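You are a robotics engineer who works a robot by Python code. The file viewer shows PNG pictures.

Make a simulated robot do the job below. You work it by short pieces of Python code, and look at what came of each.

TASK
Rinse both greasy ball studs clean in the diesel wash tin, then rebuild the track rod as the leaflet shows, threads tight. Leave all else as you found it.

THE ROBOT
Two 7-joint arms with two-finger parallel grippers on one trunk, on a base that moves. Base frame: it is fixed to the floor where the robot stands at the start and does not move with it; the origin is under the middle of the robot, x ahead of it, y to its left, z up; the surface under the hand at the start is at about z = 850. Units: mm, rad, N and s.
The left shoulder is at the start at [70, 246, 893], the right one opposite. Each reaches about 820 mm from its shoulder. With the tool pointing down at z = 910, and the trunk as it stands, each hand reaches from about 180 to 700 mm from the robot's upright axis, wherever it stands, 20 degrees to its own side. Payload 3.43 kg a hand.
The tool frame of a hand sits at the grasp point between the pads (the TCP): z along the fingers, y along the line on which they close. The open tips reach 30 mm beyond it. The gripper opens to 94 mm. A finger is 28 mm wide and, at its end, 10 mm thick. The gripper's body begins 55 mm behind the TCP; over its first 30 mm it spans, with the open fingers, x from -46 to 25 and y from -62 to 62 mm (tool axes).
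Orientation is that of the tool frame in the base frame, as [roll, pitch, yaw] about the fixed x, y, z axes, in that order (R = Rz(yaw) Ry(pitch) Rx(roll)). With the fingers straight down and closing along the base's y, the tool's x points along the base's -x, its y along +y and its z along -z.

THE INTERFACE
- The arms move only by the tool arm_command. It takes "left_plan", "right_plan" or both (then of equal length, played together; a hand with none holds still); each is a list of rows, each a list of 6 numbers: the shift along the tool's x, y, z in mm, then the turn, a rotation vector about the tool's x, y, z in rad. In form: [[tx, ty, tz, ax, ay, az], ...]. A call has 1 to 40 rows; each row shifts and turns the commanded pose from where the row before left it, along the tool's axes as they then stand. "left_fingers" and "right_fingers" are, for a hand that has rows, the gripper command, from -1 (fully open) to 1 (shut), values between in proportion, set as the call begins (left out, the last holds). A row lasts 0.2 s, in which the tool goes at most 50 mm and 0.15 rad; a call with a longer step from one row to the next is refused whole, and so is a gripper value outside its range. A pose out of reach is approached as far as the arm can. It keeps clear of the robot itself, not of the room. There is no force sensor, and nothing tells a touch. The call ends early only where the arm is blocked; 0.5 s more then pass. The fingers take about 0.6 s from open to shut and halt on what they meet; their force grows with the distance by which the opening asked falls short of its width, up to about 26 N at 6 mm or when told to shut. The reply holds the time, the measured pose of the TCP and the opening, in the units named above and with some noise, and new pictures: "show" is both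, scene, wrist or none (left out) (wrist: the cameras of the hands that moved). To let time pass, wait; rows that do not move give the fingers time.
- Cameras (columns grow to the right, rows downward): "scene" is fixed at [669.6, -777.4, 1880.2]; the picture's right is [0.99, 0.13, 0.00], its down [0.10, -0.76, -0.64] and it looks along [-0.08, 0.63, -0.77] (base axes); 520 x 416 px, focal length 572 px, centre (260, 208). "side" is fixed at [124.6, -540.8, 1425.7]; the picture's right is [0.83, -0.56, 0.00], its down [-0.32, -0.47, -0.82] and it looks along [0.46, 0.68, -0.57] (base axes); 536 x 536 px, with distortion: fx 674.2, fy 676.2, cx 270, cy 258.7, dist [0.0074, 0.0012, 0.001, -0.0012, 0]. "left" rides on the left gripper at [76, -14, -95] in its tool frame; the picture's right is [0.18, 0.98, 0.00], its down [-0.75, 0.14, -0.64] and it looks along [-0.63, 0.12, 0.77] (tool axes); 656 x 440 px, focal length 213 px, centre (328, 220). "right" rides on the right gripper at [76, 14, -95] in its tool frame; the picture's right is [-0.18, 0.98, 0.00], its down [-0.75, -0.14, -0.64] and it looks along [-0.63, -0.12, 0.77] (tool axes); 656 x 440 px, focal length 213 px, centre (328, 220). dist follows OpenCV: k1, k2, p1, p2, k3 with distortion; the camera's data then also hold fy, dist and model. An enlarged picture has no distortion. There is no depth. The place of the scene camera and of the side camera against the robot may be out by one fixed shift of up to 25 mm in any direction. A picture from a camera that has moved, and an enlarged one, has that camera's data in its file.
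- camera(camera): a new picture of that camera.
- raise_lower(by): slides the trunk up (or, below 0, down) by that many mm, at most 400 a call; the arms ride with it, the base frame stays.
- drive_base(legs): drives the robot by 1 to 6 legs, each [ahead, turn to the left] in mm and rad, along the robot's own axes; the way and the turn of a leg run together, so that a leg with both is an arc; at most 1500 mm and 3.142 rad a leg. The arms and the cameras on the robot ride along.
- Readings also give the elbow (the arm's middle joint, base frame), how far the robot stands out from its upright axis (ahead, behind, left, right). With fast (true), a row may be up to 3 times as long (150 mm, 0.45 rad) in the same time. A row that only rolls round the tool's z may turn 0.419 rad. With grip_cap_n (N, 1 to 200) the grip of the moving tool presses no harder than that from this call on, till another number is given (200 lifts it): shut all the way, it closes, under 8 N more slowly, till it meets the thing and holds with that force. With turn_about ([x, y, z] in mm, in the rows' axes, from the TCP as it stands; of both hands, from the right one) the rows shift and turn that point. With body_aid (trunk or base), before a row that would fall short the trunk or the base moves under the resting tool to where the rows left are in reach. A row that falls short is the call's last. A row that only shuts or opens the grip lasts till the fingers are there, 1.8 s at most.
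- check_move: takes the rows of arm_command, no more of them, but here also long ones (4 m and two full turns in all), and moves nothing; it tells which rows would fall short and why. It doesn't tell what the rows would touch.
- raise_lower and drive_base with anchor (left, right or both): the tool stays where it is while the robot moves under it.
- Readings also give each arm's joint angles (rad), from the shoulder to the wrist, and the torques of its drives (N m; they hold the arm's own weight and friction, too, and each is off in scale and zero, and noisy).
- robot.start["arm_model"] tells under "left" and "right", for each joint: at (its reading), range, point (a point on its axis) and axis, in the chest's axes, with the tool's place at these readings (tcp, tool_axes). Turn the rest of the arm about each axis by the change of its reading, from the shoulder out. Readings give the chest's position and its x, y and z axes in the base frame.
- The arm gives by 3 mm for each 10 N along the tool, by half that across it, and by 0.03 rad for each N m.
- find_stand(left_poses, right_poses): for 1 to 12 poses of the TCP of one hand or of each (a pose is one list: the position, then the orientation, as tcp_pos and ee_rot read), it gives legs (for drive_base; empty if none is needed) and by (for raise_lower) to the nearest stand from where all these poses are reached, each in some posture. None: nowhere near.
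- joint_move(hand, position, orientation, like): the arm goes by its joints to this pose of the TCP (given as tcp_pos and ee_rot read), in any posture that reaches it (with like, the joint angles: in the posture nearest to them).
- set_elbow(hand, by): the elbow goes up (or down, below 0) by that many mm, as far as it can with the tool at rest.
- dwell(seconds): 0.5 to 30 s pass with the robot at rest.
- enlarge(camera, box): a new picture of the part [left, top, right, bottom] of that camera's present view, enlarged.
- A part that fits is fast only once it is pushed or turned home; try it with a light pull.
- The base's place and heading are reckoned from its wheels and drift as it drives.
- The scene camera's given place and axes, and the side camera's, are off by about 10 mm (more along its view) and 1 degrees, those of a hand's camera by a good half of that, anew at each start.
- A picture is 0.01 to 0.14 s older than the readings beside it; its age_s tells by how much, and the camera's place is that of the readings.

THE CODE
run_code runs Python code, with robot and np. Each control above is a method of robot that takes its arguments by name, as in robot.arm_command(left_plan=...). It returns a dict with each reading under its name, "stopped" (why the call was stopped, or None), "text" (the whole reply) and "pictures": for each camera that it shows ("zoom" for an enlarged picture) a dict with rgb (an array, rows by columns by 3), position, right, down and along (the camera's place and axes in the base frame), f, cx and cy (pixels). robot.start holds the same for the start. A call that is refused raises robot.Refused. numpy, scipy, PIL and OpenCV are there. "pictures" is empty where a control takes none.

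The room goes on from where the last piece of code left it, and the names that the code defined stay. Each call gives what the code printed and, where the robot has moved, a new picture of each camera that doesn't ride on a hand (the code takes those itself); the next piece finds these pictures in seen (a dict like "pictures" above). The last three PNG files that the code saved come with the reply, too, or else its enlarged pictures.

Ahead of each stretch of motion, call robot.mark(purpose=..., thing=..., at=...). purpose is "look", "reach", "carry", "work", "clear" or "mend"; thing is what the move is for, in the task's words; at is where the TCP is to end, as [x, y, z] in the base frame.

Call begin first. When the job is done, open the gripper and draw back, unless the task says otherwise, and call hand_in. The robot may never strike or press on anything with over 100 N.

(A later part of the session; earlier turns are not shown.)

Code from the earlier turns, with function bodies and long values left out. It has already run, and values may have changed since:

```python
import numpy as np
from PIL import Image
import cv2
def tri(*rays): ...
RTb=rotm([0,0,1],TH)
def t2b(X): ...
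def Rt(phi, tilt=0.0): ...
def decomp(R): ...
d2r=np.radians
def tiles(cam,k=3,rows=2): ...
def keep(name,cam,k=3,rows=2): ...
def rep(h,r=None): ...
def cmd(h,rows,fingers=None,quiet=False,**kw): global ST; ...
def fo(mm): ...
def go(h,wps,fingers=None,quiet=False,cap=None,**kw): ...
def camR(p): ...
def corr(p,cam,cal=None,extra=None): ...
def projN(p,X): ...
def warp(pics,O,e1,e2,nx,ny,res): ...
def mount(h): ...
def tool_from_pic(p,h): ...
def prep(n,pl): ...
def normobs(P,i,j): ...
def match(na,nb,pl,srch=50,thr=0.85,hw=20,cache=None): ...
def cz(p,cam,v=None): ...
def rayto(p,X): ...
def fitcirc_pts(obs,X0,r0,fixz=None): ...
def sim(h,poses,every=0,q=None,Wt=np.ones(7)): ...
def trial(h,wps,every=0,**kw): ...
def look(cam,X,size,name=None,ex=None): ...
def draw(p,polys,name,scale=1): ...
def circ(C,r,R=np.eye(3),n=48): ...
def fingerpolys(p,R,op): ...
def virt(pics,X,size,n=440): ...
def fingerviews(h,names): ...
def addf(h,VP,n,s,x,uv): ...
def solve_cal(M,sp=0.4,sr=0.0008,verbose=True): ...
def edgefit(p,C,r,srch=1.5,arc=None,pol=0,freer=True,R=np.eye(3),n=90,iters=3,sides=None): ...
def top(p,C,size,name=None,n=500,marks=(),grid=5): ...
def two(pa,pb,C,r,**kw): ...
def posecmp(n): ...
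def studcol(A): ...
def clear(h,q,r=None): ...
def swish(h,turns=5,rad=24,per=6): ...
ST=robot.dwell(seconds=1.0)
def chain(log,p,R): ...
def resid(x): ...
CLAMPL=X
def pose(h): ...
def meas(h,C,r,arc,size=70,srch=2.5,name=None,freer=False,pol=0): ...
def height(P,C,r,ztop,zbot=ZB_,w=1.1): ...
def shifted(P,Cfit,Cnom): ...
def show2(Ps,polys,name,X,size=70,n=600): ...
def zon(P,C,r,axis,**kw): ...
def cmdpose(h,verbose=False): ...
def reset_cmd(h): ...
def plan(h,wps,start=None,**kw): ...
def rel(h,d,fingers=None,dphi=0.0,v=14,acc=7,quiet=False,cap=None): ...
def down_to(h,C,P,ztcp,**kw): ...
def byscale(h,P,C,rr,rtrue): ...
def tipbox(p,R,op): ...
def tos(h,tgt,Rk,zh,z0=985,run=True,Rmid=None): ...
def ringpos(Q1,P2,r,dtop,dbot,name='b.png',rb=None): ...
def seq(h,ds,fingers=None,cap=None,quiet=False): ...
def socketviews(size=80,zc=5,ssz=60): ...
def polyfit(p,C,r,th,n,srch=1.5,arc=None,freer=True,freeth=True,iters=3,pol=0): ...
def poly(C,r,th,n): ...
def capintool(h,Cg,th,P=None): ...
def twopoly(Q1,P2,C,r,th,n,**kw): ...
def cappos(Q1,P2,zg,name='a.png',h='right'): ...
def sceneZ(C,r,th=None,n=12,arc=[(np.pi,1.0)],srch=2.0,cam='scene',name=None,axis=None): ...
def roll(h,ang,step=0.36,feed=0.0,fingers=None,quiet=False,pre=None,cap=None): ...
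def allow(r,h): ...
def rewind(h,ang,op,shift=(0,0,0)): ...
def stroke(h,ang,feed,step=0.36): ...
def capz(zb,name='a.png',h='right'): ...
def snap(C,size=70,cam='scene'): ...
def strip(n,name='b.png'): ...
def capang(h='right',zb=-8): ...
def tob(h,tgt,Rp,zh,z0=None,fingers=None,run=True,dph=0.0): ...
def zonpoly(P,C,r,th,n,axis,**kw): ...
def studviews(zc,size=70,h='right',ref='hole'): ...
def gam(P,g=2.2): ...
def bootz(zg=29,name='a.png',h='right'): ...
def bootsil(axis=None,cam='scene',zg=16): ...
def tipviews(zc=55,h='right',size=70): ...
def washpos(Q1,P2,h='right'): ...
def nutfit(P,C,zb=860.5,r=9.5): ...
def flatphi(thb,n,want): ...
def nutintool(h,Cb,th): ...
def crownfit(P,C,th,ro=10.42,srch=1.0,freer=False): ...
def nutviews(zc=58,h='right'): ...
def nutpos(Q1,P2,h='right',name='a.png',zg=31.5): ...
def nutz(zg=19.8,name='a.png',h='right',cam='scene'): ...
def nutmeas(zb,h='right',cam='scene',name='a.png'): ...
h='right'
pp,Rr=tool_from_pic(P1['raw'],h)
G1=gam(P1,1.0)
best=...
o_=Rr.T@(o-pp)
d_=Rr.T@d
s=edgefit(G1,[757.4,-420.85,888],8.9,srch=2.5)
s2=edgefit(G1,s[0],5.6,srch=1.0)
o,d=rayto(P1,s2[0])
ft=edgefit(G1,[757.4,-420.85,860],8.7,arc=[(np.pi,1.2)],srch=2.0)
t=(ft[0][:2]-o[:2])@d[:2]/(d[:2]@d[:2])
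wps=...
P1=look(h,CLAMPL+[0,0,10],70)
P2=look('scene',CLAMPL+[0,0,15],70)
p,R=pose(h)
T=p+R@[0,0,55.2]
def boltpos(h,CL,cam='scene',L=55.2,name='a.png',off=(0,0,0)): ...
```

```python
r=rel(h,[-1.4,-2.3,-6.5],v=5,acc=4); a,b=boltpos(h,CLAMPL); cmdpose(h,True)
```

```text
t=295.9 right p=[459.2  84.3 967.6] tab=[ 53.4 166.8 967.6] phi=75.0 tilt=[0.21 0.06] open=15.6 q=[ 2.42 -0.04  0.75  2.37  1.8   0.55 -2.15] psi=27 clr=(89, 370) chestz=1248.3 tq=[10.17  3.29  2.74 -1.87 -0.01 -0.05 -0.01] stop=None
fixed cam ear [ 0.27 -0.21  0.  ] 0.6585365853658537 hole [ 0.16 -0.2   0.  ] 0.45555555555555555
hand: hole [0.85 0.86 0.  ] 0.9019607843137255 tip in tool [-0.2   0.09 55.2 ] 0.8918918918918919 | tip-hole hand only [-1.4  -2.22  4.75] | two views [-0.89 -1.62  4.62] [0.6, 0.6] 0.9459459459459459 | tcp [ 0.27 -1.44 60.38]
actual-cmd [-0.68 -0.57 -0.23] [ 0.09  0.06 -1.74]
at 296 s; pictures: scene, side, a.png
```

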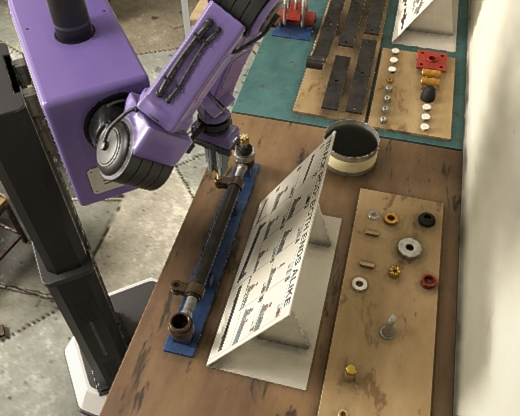

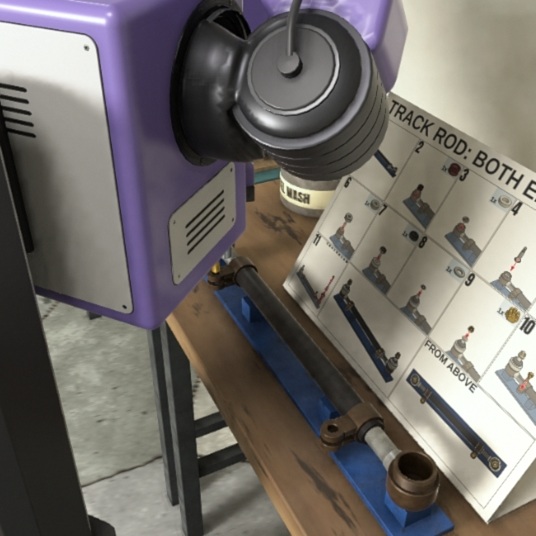

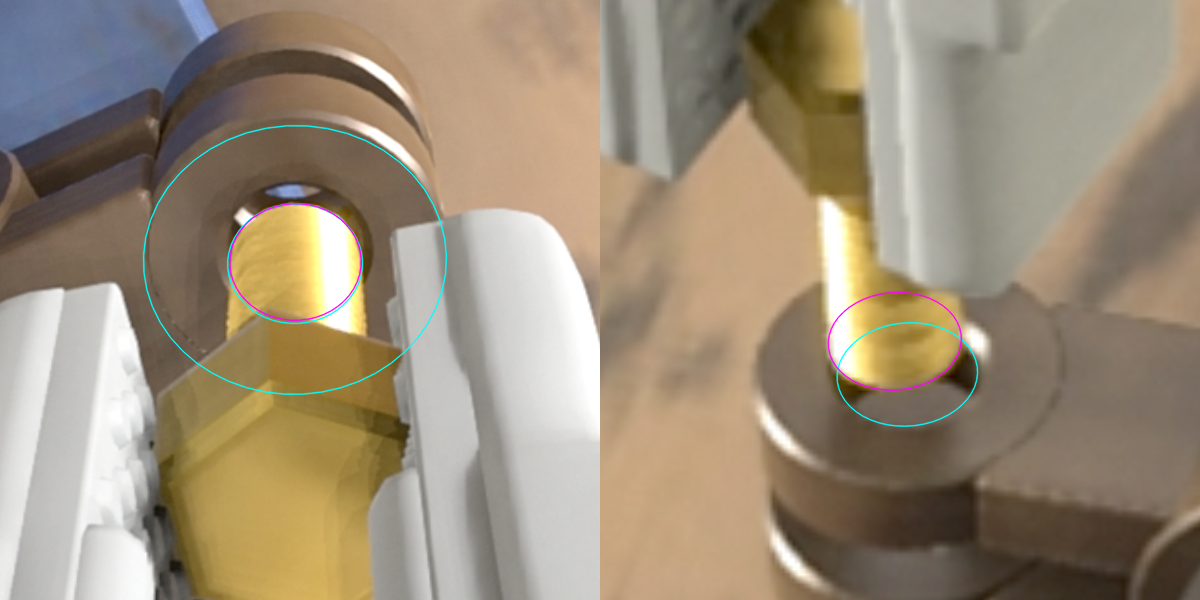

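```python
def nogold(P):
    im=P['rgb'].astype(np.float32); m=(((im[...,1]-im[...,2])>45)&(im[...,1]>0.68*im[...,0]))|(im.min(-1)>215); m=cv2.dilate(m.astype(np.uint8),np.ones((7,7),np.uint8))
    q=dict(P); q['rgb']=cv2.inpaint(P['rgb'],m,3,cv2.INPAINT_TELEA); return q
def boltpos(h,CL,cam='scene',L=55.2,name='a.png',HC=None):
    P1=look(h,CL+[0,0,10],60); P2=look(cam,CL+[0,0,15],60); pp,Rr=tool_from_pic(P1['raw'],h); G1=gam(P1,1.5); G2=gam(P2,1.3); N1=gam(nogold(P1),1.5)
    HC=CL if HC is None else HC
    h1=max((edgefit(N1,CL+[dx,dy,0],5.3,arc=[(np.pi,1.35)],srch=0.8,freer=False) for dx in(-1,0,1) for dy in (-1,0,1)),key=lambda a:a[2])
    t1=edgefit(G1,pp+Rr@[0,0,L],5.0,arc=[(np.pi,1.3)],srch=0.8,freer=False,pol=-1)
    Q1=shifted(P1,h1[0],HC); T=t1[0]+(np.array(Q1['position'])-P1['position'])
    t2=max((edgefit(G2,T+[0,0,dz],5.0,arc=[(np.pi,1.3)],srch=1.2,freer=False,pol=-1) for dz in (-1.5,0,1.5)),key=lambda a:a[2])
    X,e=tri(rayto(Q1,T),rayto(P2,t2[0])); print('hand: hole',h1[0]-CL,h1[2],'tip in tool',Rr.T@(t1[0]-pp),t1[2],'| tip-hole hand only',t1[0]-h1[0],'| two views',X-HC,e,t2[2],'| tcp',pose(h)[0]-CL)
    ims=[draw(virt([G1],CL+[0,0,8],45,600),[(circ(h1[0],5.3),(0,255,255)),(circ(h1[0],11.9),(0,255,255)),(circ(t1[0],5),(255,0,255))],'tmp.jpg'),draw(virt([G2],CL+[0,0,8],45,600),[(circ(HC,5.3),(0,255,255)),(circ(t2[0],5),(255,0,255))],'tmp.jpg')]
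    Image.fromarray(np.hstack(ims)).save(name); return t1[0]-h1[0],X-HC
a,b=boltpos(h,CLAMPL,HC=CLAMPL+[0.1,-0.1,0])
```

```text
hand: hole [-0.56 -0.25  0.  ] 0.6842105263157895 tip in tool [-0.2   0.09 55.2 ] 0.8918918918918919 | tip-hole hand only [ 0.01 -1.12  4.75] | two views [-0.26 -1.5   5.29] [0.2, 0.2] 0.9459459459459459 | tcp [ 0.27 -1.44 60.38]
at 296 s; pictures: a.png
```

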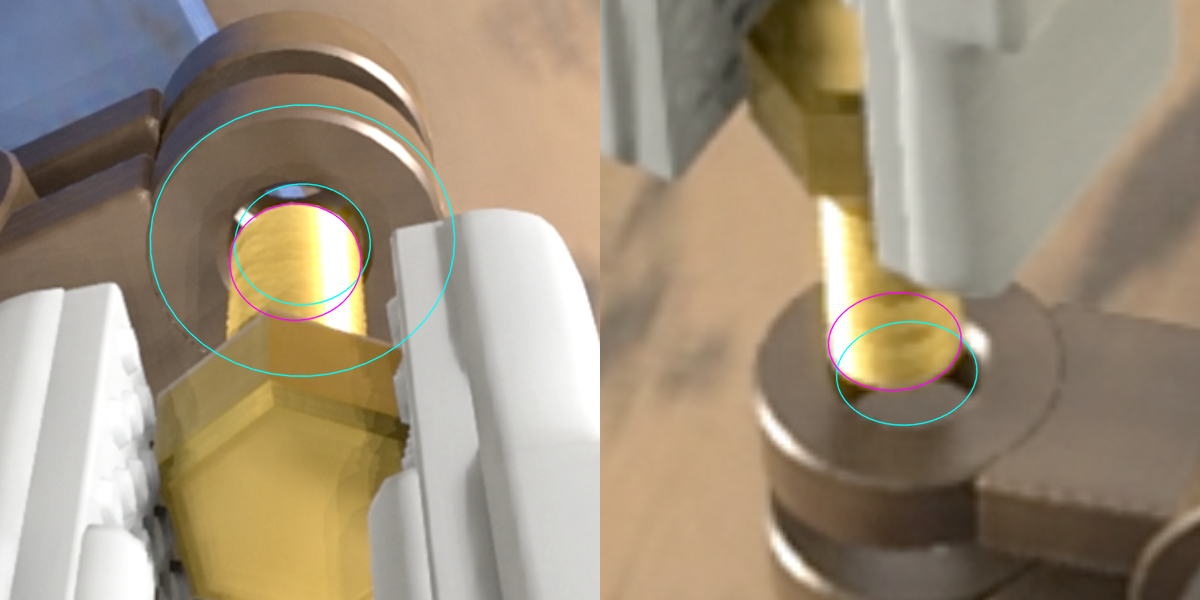

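```python
r=seq(h,[[0.5,0.9,-1.5],[0,0,-2],[0,0,-2.5],[0,0,-2.5],[0,0,-1.5]]); cmdpose(h,True); print(pose(h)[0]-CLAMPL)
def boltshow(h,CL,cam='scene',name='a.png'):
    P1=look(h,CL+[0,0,14],60); P2=look(cam,CL+[0,0,14],60)
    Image.fromarray(np.hstack([virt([gam(P1,1.3)],CL+[0,0,12],55,600)['rgb'],virt([gam(P2,1.2)],CL+[0,0,12],55,600)['rgb']])).save(name); return P1,P2
_=boltshow(h,CLAMPL)
```

```text
t=297.3 right p=[458.2  85.3 956.5] tab=[ 52.3 167.7 956.5] phi=74.9 tilt=[-0.03 -0.06] open=15.6 q=[ 2.4  -0.08  0.73  2.35  1.77  0.52 -2.09] psi=26 clr=(84, 375) chestz=1248.3 tq=[ 9.5   3.3   3.35 -1.17  0.13 -0.46 -0.03] stop=None
actual-cmd [-0.92 -0.66 -0.46] [-0.38 -1.54 -1.19]
[-0.02 -0.74 49.62]
at 297 s; pictures: scene, side, a.png
```

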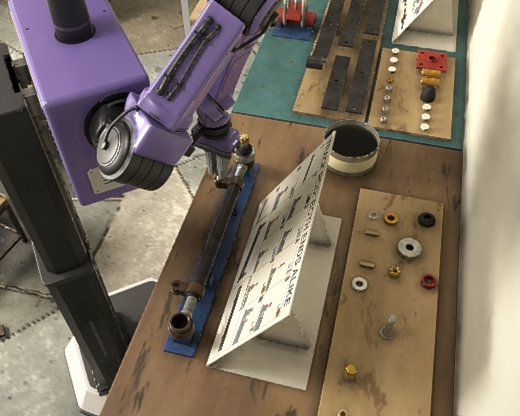

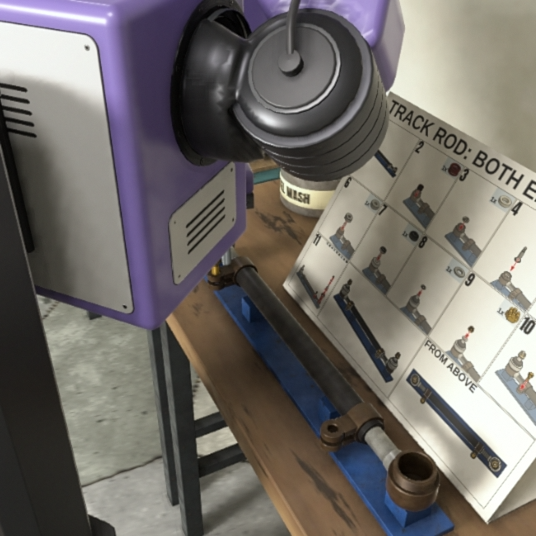

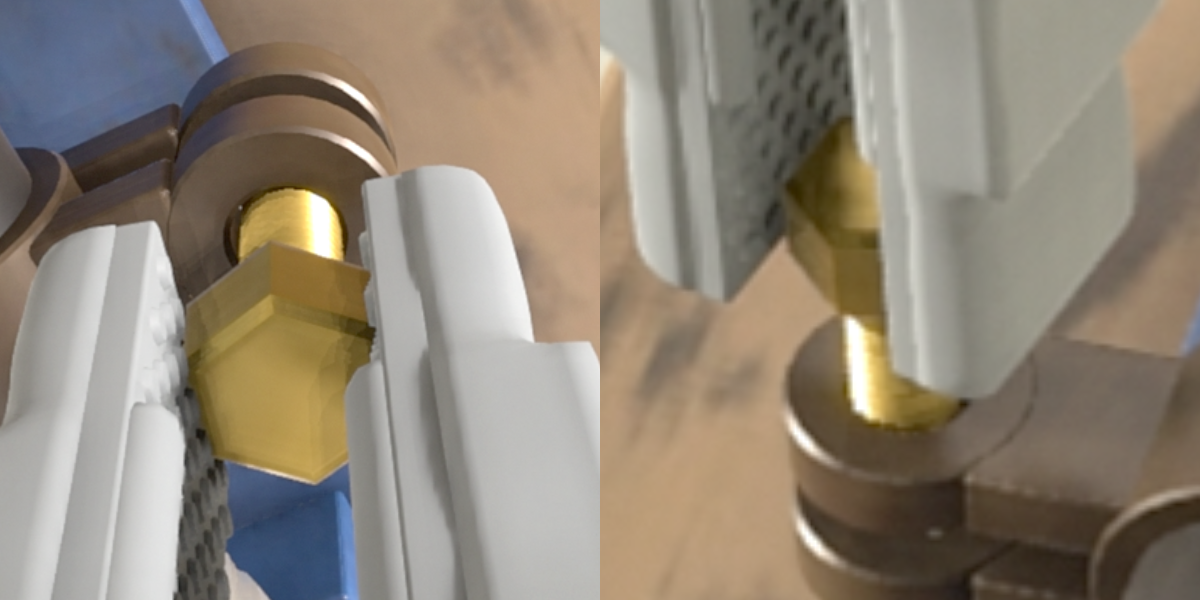

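```python
r=seq(h,[[0.3,0.5,-2],[0,0,-3],[0,0,-3],[0,0,-2]]); cmdpose(h,True); print(pose(h)[0]-CLAMPL); _=boltshow(h,CLAMPL)
```

```text
t=298.5 right p=[459.3  85.7 946.7] tab=[ 53.4 168.2 946.7] phi=74.9 tilt=[0.03 0.17] open=15.6 q=[ 2.38 -0.11  0.71  2.33  1.75  0.49 -2.06] psi=25 clr=(78, 376) chestz=1248.3 tq=[10.78  4.36  3.44 -2.15 -0.18 -0.44 -0.03] stop=None
actual-cmd [-0.75 -0.27 -0.75] [-2.17  0.93 -2.17]
[ 0.36  0.05 39.13]
at 299 s; pictures: scene, side, a.png
```

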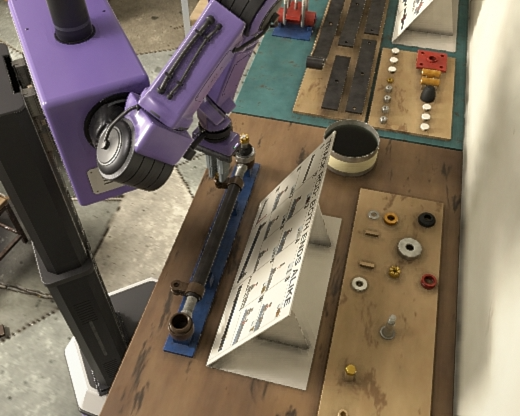

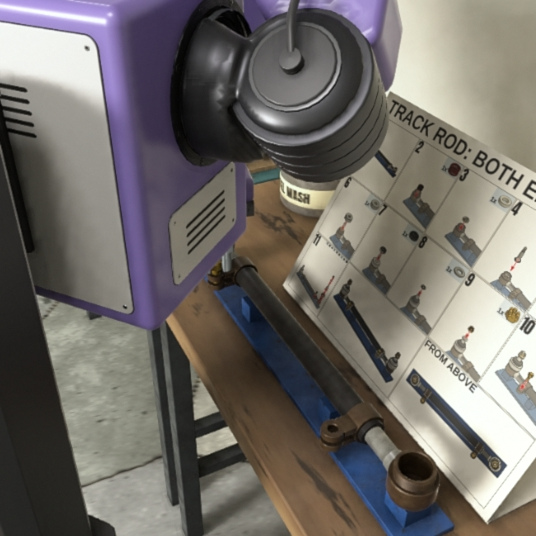

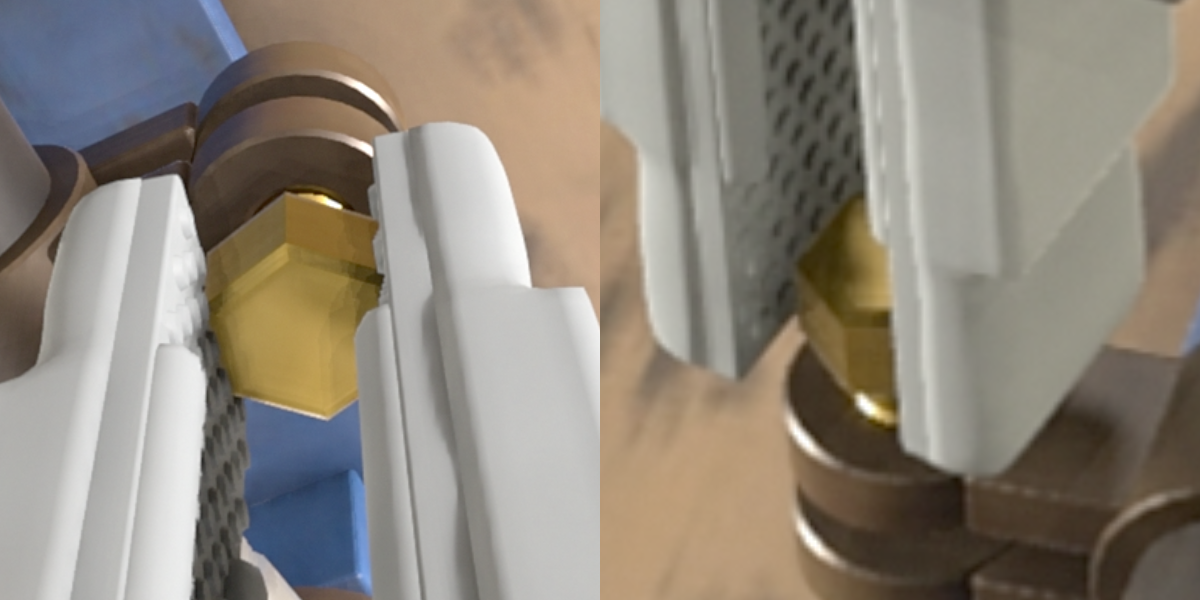

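```python
r=seq(h,[[0,0,-1.5],[0,0,-1.5]]); cmdpose(h,True); print(pose(h)[0]-CLAMPL); P1,P2=boltshow(h,CLAMPL)
def headmeas(h,CL,zt,cam='scene',name='a.png'):
    """zt: expected height of the head's top edge over CL"""
    p,R=pose(h); th=decomp(R)[0]+np.pi/2; C=CL+[0,0,zt]
    P1=look(h,C,50); P2=look(cam,C,50); pp,Rr=tool_from_pic(P1['raw'],h); G1=gam(P1,1.3); G2=gam(P2,1.3)
    a=max((polyfit(G1,C+[dx,dy,0],8.4,th+dt,6,arc=[(0,1.0)],srch=1.0,freer=False) for dx in (-1,0,1) for dy in (-1,0,1) for dt in (-0.35,0,0.35)),key=lambda a:a[3])
    b=max((polyfit(G2,C+[0,0,dz],8.4,a[2],6,arc=[(0,1.5)],srch=0.8,freer=False,freeth=False) for dz in (-1,0,1)),key=lambda a:a[3])
    o,d=rayto(P2,b[0]); t=(CL[:2]-o[:2])@d[:2]/(d[:2]@d[:2]); X=o+d*t
    o,d=rayto(P1,a[0]); Y=o+d*(X[2]-(p[2]-pp[2]-0.3)-o[2])/d[2]
    ang=round(np.degrees((a[2]-decomp(Rr)[0]-np.pi/2+np.pi/6)%(np.pi/3)-np.pi/6),1)
    print('head top',X-CL,round(b[3],2),'| head-tcp',Y-pp,round(a[3],2),'angle vs hand',ang,'abs',round(np.degrees(a[2])%60,1),'| tcp',p-CL,'cmd',cmdpose(h)[0]-CL)
    ims=[draw(virt([G1],C,45,500),[(poly(*a[:3],6),(0,255,255))],'tmp.jpg'),draw(virt([G2],CL+[0,0,8],45,500),[(poly(*b[:3],6),(255,0,255))],'tmp.jpg')]
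    Image.fromarray(np.hstack(ims)).save(name); return X[2]-CL[2],Y-pp,ang
headmeas(h,CLAMPL,14,name='b.png')
```

```text
t=299.1 right p=[458.7  85.4 945.6] tab=[ 52.8 167.8 945.6] phi=74.9 tilt=[0.15 0.06] open=15.6 q=[ 2.37 -0.11  0.7   2.33  1.74  0.48 -2.05] psi=25 clr=(77, 377) chestz=1248.4 tq=[ 9.43  3.72  2.04 -1.69 -0.08 -0.34 -0.09] stop=None
actual-cmd [-0.64 -1.24  0.98] [-0.79  1.19 -1.46]
[ 0.3  -1.03 38.11]
head top [ 0.06  0.01 14.3 ] 0.64 | head-tcp [  0.54   1.17 -23.51] 0.81 angle vs hand -0.5 abs 37.8 | tcp [ 0.3  -1.03 38.11] cmd [ 0.94  0.21 37.13]
at 299 s; pictures: scene, side, a.png, b.png
```

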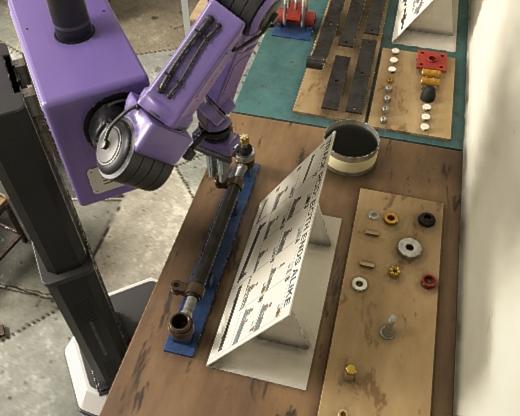

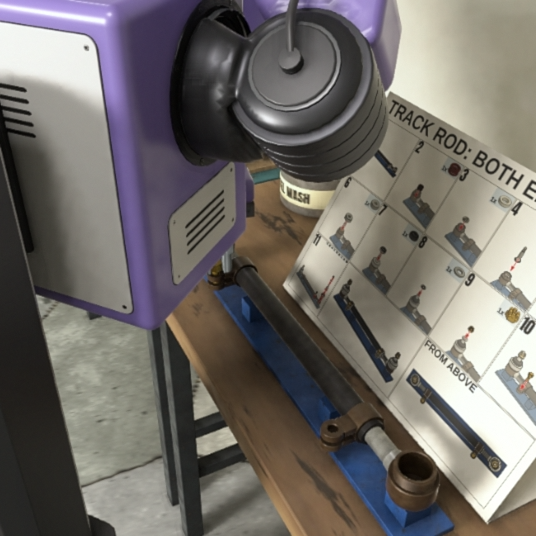

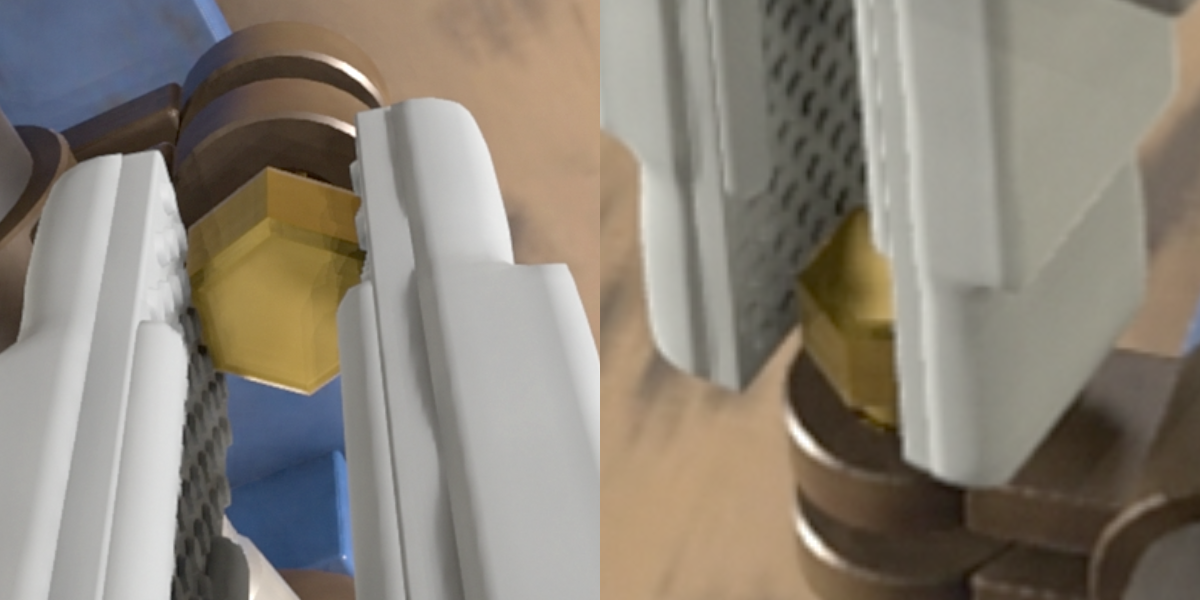

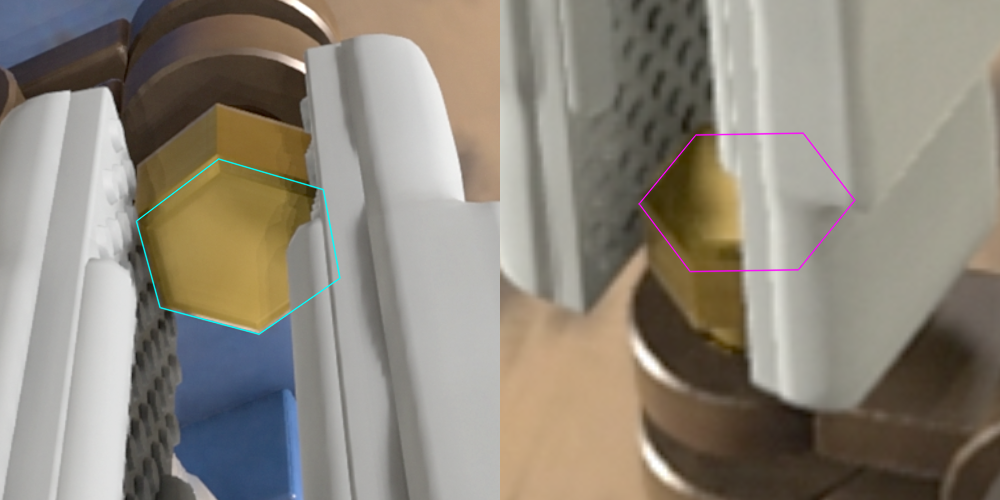

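```python
print(allow(ST,h))
print(robot.check_move(right_plan=[[0,0,0,0,0,d2r(280)/14]]*14)['text'])
robot.mark(purpose='work',thing='clamp bolt',at=[float(CLAMPL[0]),float(CLAMPL[1]),940])
r=roll(h,d2r(280),feed=1.2,fingers=1); print(allow(r,h)); cmdpose(h,True)
zb,db,ab=headmeas(h,CLAMPL,13.2)
```

```text
[1.396, -0.873]
every row is in reach
t=302.9 right p=[459.4  85.4 943.8] tab=[ 53.5 167.9 943.8] phi=154.8 tilt=[-0.26 -0.11] open=15.6 q=[ 2.49 -0.25  0.68  2.34  2.03  0.32  2.72] psi=14 clr=(92, 422) chestz=1247.5 tq=[ 8.8   4.37  2.6  -1.27  0.11 -0.76 -0.02] stop=None
[0.0, -5.76]
actual-cmd [-0.1  -0.87  0.35] [ 2.51 -2.65 -2.18]
head top [ 0.99  0.22 13.16] 0.56 | head-tcp [ -0.65   0.7  -22.89] 0.71 angle vs hand 1.3 abs 59.4 | tcp [ 0.85 -0.71 36.35] cmd [ 0.94  0.15 36.  ]
at 303 s; pictures: scene, side, a.png
```

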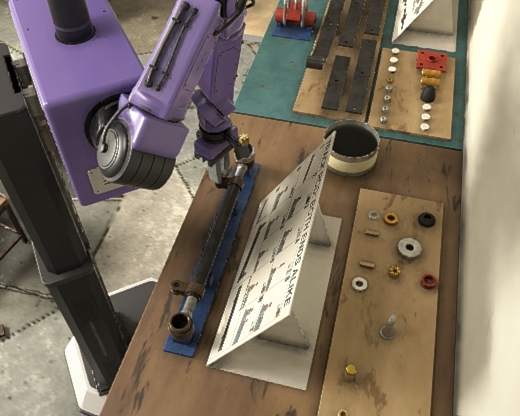

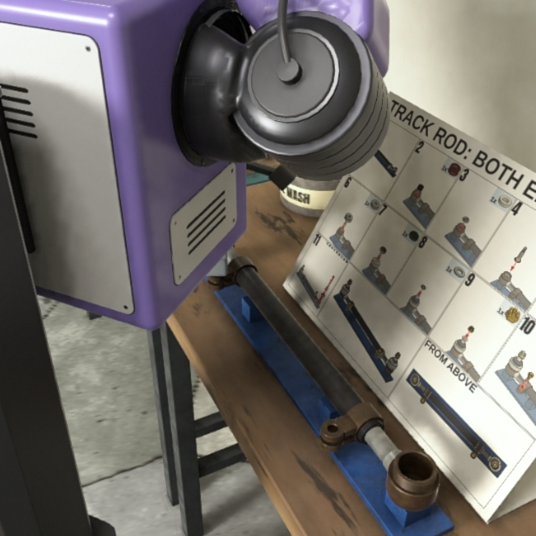

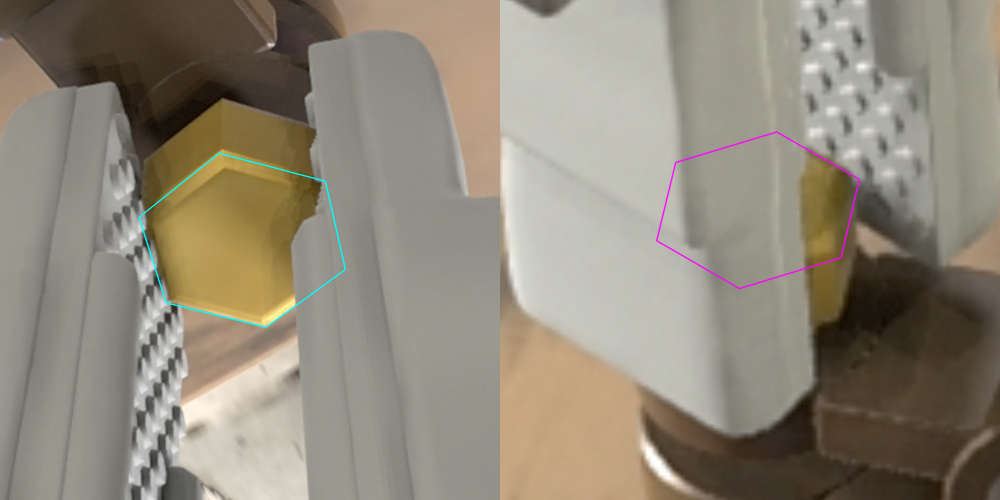

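```python
r=rewind(h,d2r(300),26); zb,db,ab=headmeas(h,CLAMPL,13.0)
if abs(ab)<6 and np.linalg.norm(db[:2])<2.2:
    r=stroke(h,d2r(300),1.25); cmdpose(h,True); headmeas(h,CLAMPL,zb-1.25,name='b.png')
```

```text
t=306.6 right p=[457.1  85.5 942.5] tab=[ 51.2 167.8 942.5] phi=94.9 tilt=[ 0.26 -0.  ] open=26.0 q=[ 2.28 -0.03  0.73  2.33  1.58  0.6  -2.36] psi=32 clr=(77, 347) chestz=1248.1 tq=[11.06  3.37  3.6  -1.26  0.06  0.06 -0.03] stop=None
head top [ 0.06  0.01 13.43] 0.81 | head-tcp [  1.52  -0.54 -21.41] 0.97 angle vs hand -0.1 abs 58.1 | tcp [-1.31 -0.23 35.13] cmd [ 0.61  0.11 35.87]
t=311.1 right p=[458.6  85.7 941.9] tab=[ 52.7 168.1 941.9] phi=154.6 tilt=[0.09 0.17] open=16.0 q=[ 2.42 -0.18  0.69  2.33  1.84  0.4   2.83] psi=20 clr=(90, 397) chestz=1247.4 tq=[10.34  4.38  3.49 -0.62  0.1  -0.43 -0.06] stop=None
actual-cmd [ 0.31  0.27 -0.51] [-1.61 -4.16 -5.7 ]
head top [ 1.13  0.25 12.22] 0.51 | head-tcp [ -0.53   0.24 -21.56] 0.76 angle vs hand 0.2 abs 58.1 | tcp [ 0.86  0.37 34.08] cmd [ 0.56  0.11 34.6 ]
at 311 s; pictures: scene, side, a.png, b.png
```

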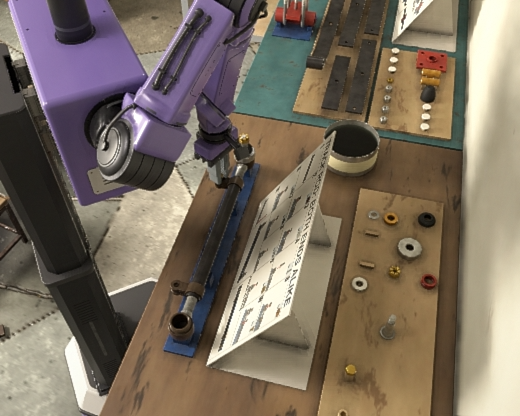

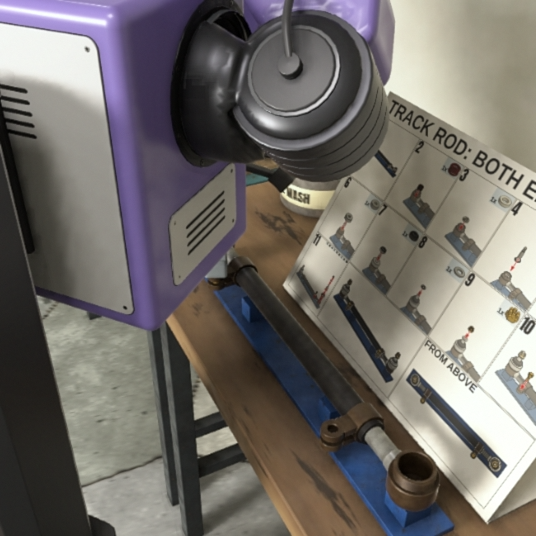

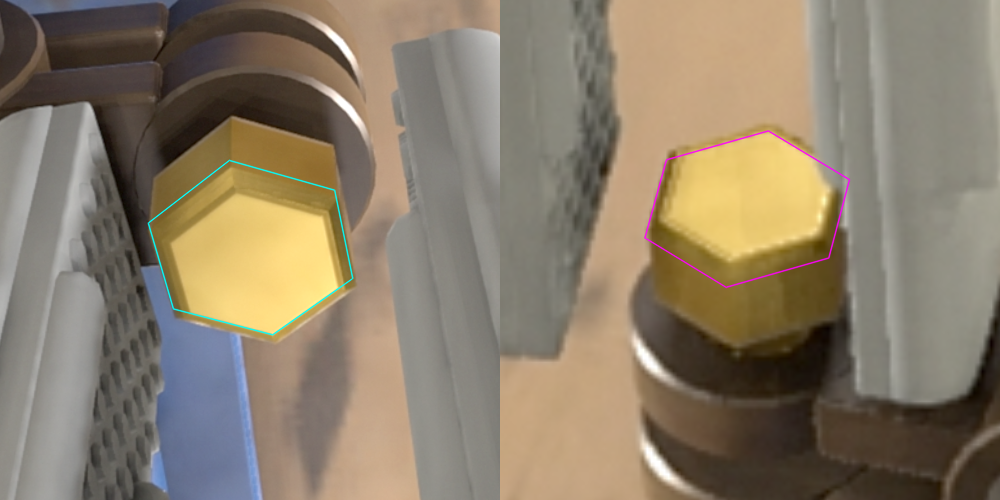

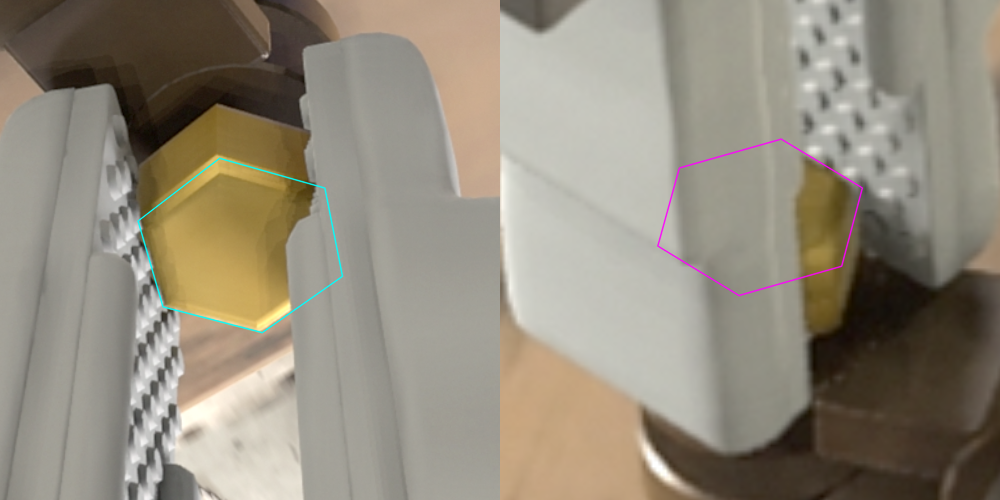

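```python
r=rewind(h,d2r(300),26,shift=(0.3,0,2.0)); zb,db,ab=headmeas(h,CLAMPL,12.1)
if abs(ab)<6 and np.linalg.norm(db[:2])<2.2:
    r=stroke(h,d2r(300),1.25); cmdpose(h,True); headmeas(h,CLAMPL,zb-1.25,name='b.png')
```

```text
t=315.2 right p=[459.7  85.8 944.1] tab=[ 53.7 168.4 944.1] phi=94.9 tilt=[ 0.21 -0.  ] open=25.9 q=[ 2.29 -0.02  0.74  2.33  1.58  0.61 -2.37] psi=33 clr=(77, 345) chestz=1247.6 tq=[11.37  3.24  3.36 -0.93  0.07  0.1  -0.04] stop=None
head top [-0.06 -0.01 12.17] 0.84 | head-tcp [  0.82  -0.36 -24.41] 0.97 angle vs hand -0.3 abs 58.0 | tcp [ 0.57  0.44 36.88] cmd [ 0.9   0.11 36.6 ]
t=319.8 right p=[459.5  85.9 943. ] tab=[ 53.5 168.4 943. ] phi=154.7 tilt=[-0.02  0.  ] open=15.7 q=[ 2.38 -0.13  0.7   2.33  1.75  0.46  2.86] psi=24 clr=(90, 380) chestz=1247.9 tq=[10.77  3.55  3.32 -0.97 -0.02 -0.29 -0.04] stop=None
actual-cmd [ 0.61 -0.16  0.48] [ 0.36 -1.54 -2.56]
head top [ 1.52  0.34 10.36] 0.61 | head-tcp [ -1.3    1.09 -25.19] 0.84 angle vs hand 0.0 abs 58.1 | tcp [ 1.52 -0.03 35.85] cmd [ 0.91  0.13 35.37]
at 320 s; pictures: scene, side, a.png, b.png
```

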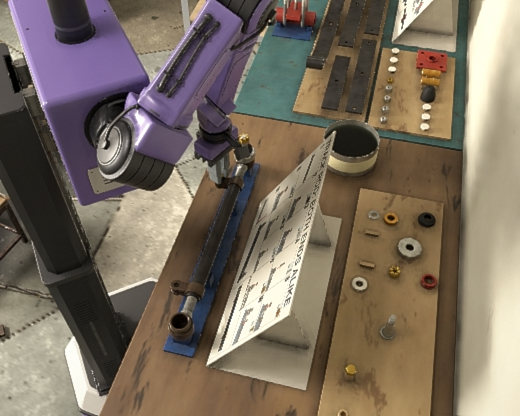

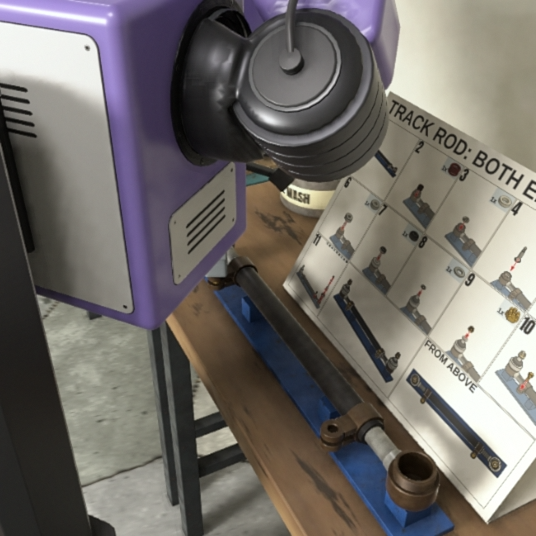

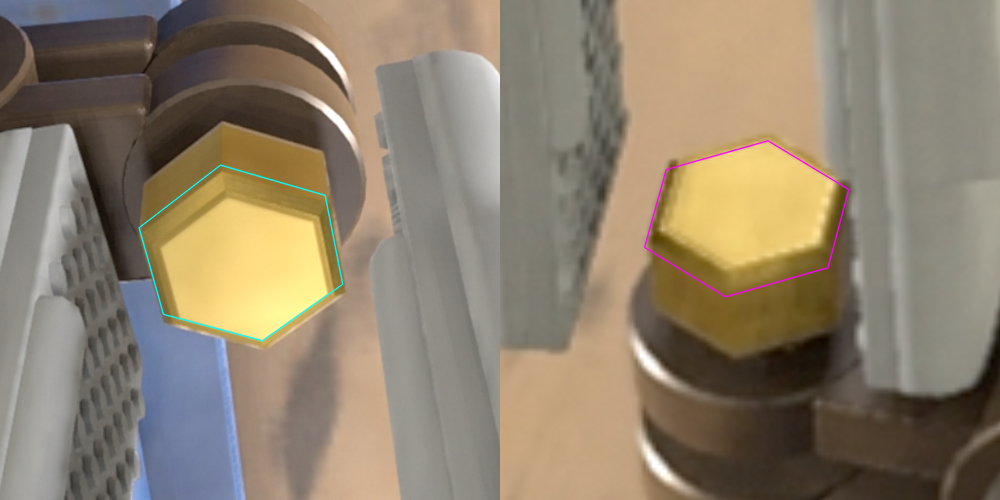

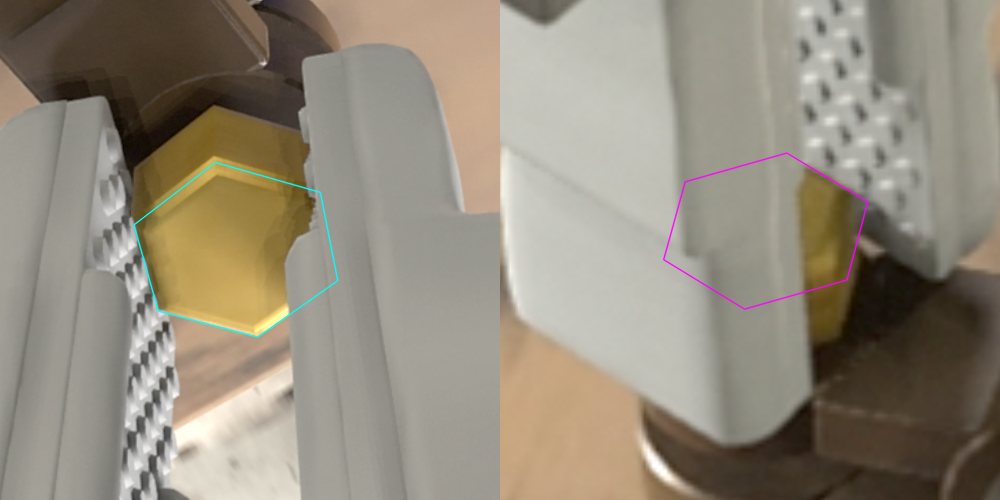

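```python
r=rewind(h,d2r(300),26); zb,db,ab=headmeas(h,CLAMPL,10.9)
if abs(ab)<6 and np.linalg.norm(db[:2])<2.2:
    r=stroke(h,d2r(300),1.25); cmdpose(h,True); z_,d_,a_=headmeas(h,CLAMPL,zb-1.25,name='b.png')
    if abs(a_)<4 and r['right_joint torques'][6]<0.15:
        r=rewind(h,d2r(300),25.5,shift=(0,0,0.5)); zb,db,ab=headmeas(h,CLAMPL,zb-1.25)
```

```text
t=323.5 right p=[458.4  86.  941.3] tab=[ 52.4 168.4 941.3] phi=95.3 tilt=[ 0.21 -0.  ] open=25.8 q=[ 2.29 -0.03  0.73  2.33  1.58  0.6  -2.37] psi=32 clr=(78, 349) chestz=1248.4 tq=[10.86  2.5   3.17 -1.64  0.02  0.04 -0.01] stop=None
head top [-0.04 -0.01 10.95] 0.86 | head-tcp [  0.64  -0.92 -23.21] 0.97 angle vs hand -0.7 abs 58.0 | tcp [-0.31  0.57 34.45] cmd [ 0.82  0.15 35.24]
t=328.2 right p=[458.   86.4 941.3] tab=[ 52.  168.8 941.3] phi=154.9 tilt=[0.09 0.06] open=15.8 q=[ 2.32 -0.07  0.72  2.33  1.63  0.55  2.88] psi=29 clr=(89, 359) chestz=1247.4 tq=[11.48  3.06  4.01 -0.92  0.22 -0.36 -0.02] stop=None
actual-cmd [-0.46  0.94 -0.43] [-0.85 -2.34 -0.84]
head top [1.42 0.32 9.2 ] 0.54 | head-tcp [ -0.55   0.57 -24.05] 0.84 angle vs hand -0.1 abs 58.2 | tcp [ 0.26  1.15 33.55] cmd [ 0.72  0.2  33.97]
t=332.1 right p=[457.7  86.1 941.9] tab=[ 51.7 168.4 941.9] phi=95.4 tilt=[ 0.15 -0.06] open=25.6 q=[ 2.28 -0.02  0.73  2.33  1.57  0.6  -2.36] psi=32 clr=(77, 346) chestz=1248.1 tq=[10.86  2.97  3.56 -1.42  0.06  0.07 -0.08] stop=None
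head top [0.02 0.01 9.75] 0.84 | head-tcp [  0.29  -0.02 -24.43] 0.97 angle vs hand -0.4 abs 58.3 | tcp [-0.03 -0.36 34.49] cmd [ 0.6   0.23 34.47]
at 332 s; pictures: scene, side, b.png, a.png
```

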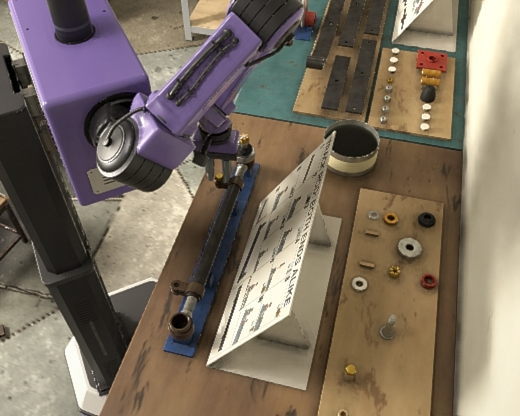

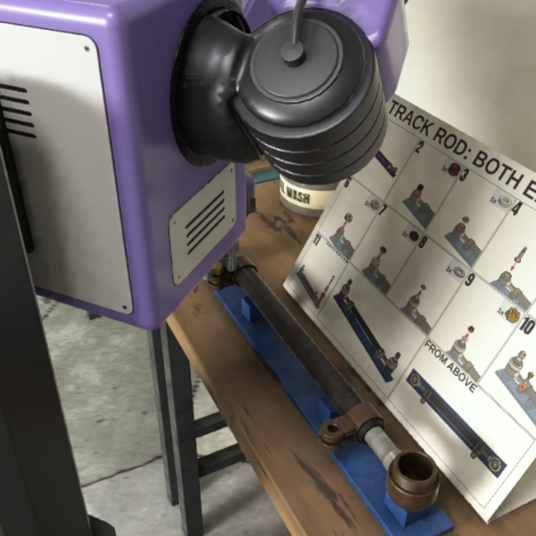

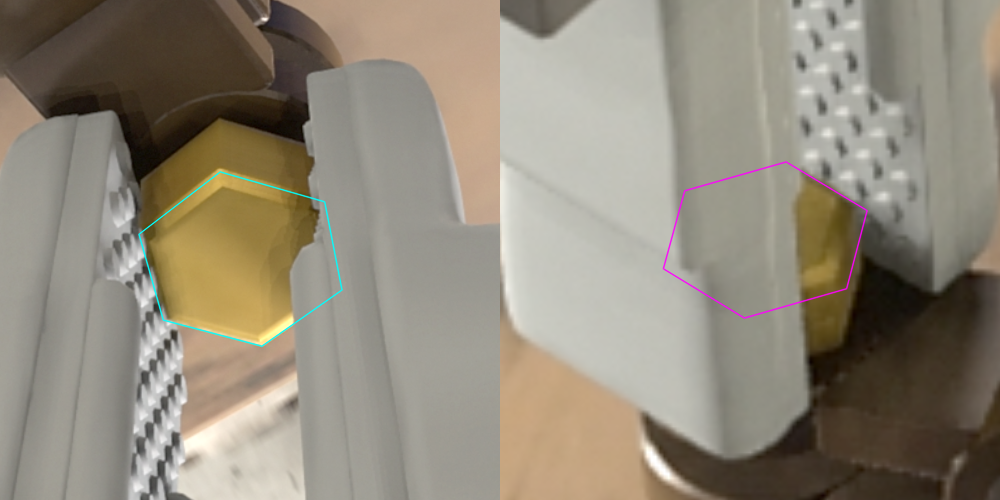

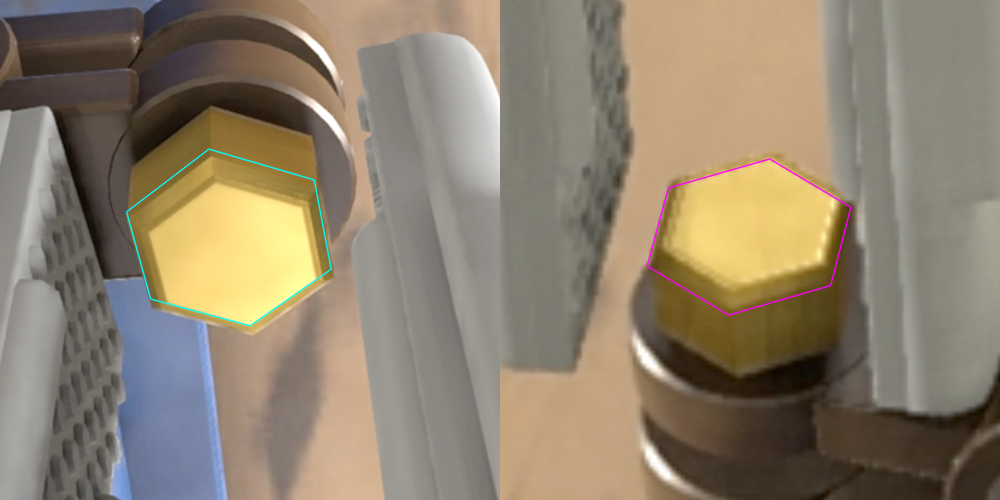

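```python
r=stroke(h,d2r(275),1.1); cmdpose(h,True); z_,d_,a_=headmeas(h,CLAMPL,8.6); print(allow(r,h))
```

```text
t=336.5 right p=[458.2  87.7 940. ] tab=[ 52.  170.1 940. ] phi=-179.4 tilt=[-0.21 -0.06] open=17.6 q=[ 2.27 -0.03  0.73  2.33  1.54  0.6   2.46] psi=33 clr=(86, 346) chestz=1249.8 tq=[11.08  2.57  2.33  0.28  0.38  0.7   0.24] stop=None
actual-cmd [-1.04  0.91 -0.03] [ 3.17 -0.38 10.  ]
head top [ 0.    0.   10.57] 0.43 | head-tcp [  1.99  -0.13 -22.41] 0.89 angle vs hand 14.1 abs 38.0 | tcp [-0.5   1.27 33.28] cmd [ 0.54  0.36 33.31]
[0.524, -5.411]
at 337 s; pictures: scene, side, a.png
```

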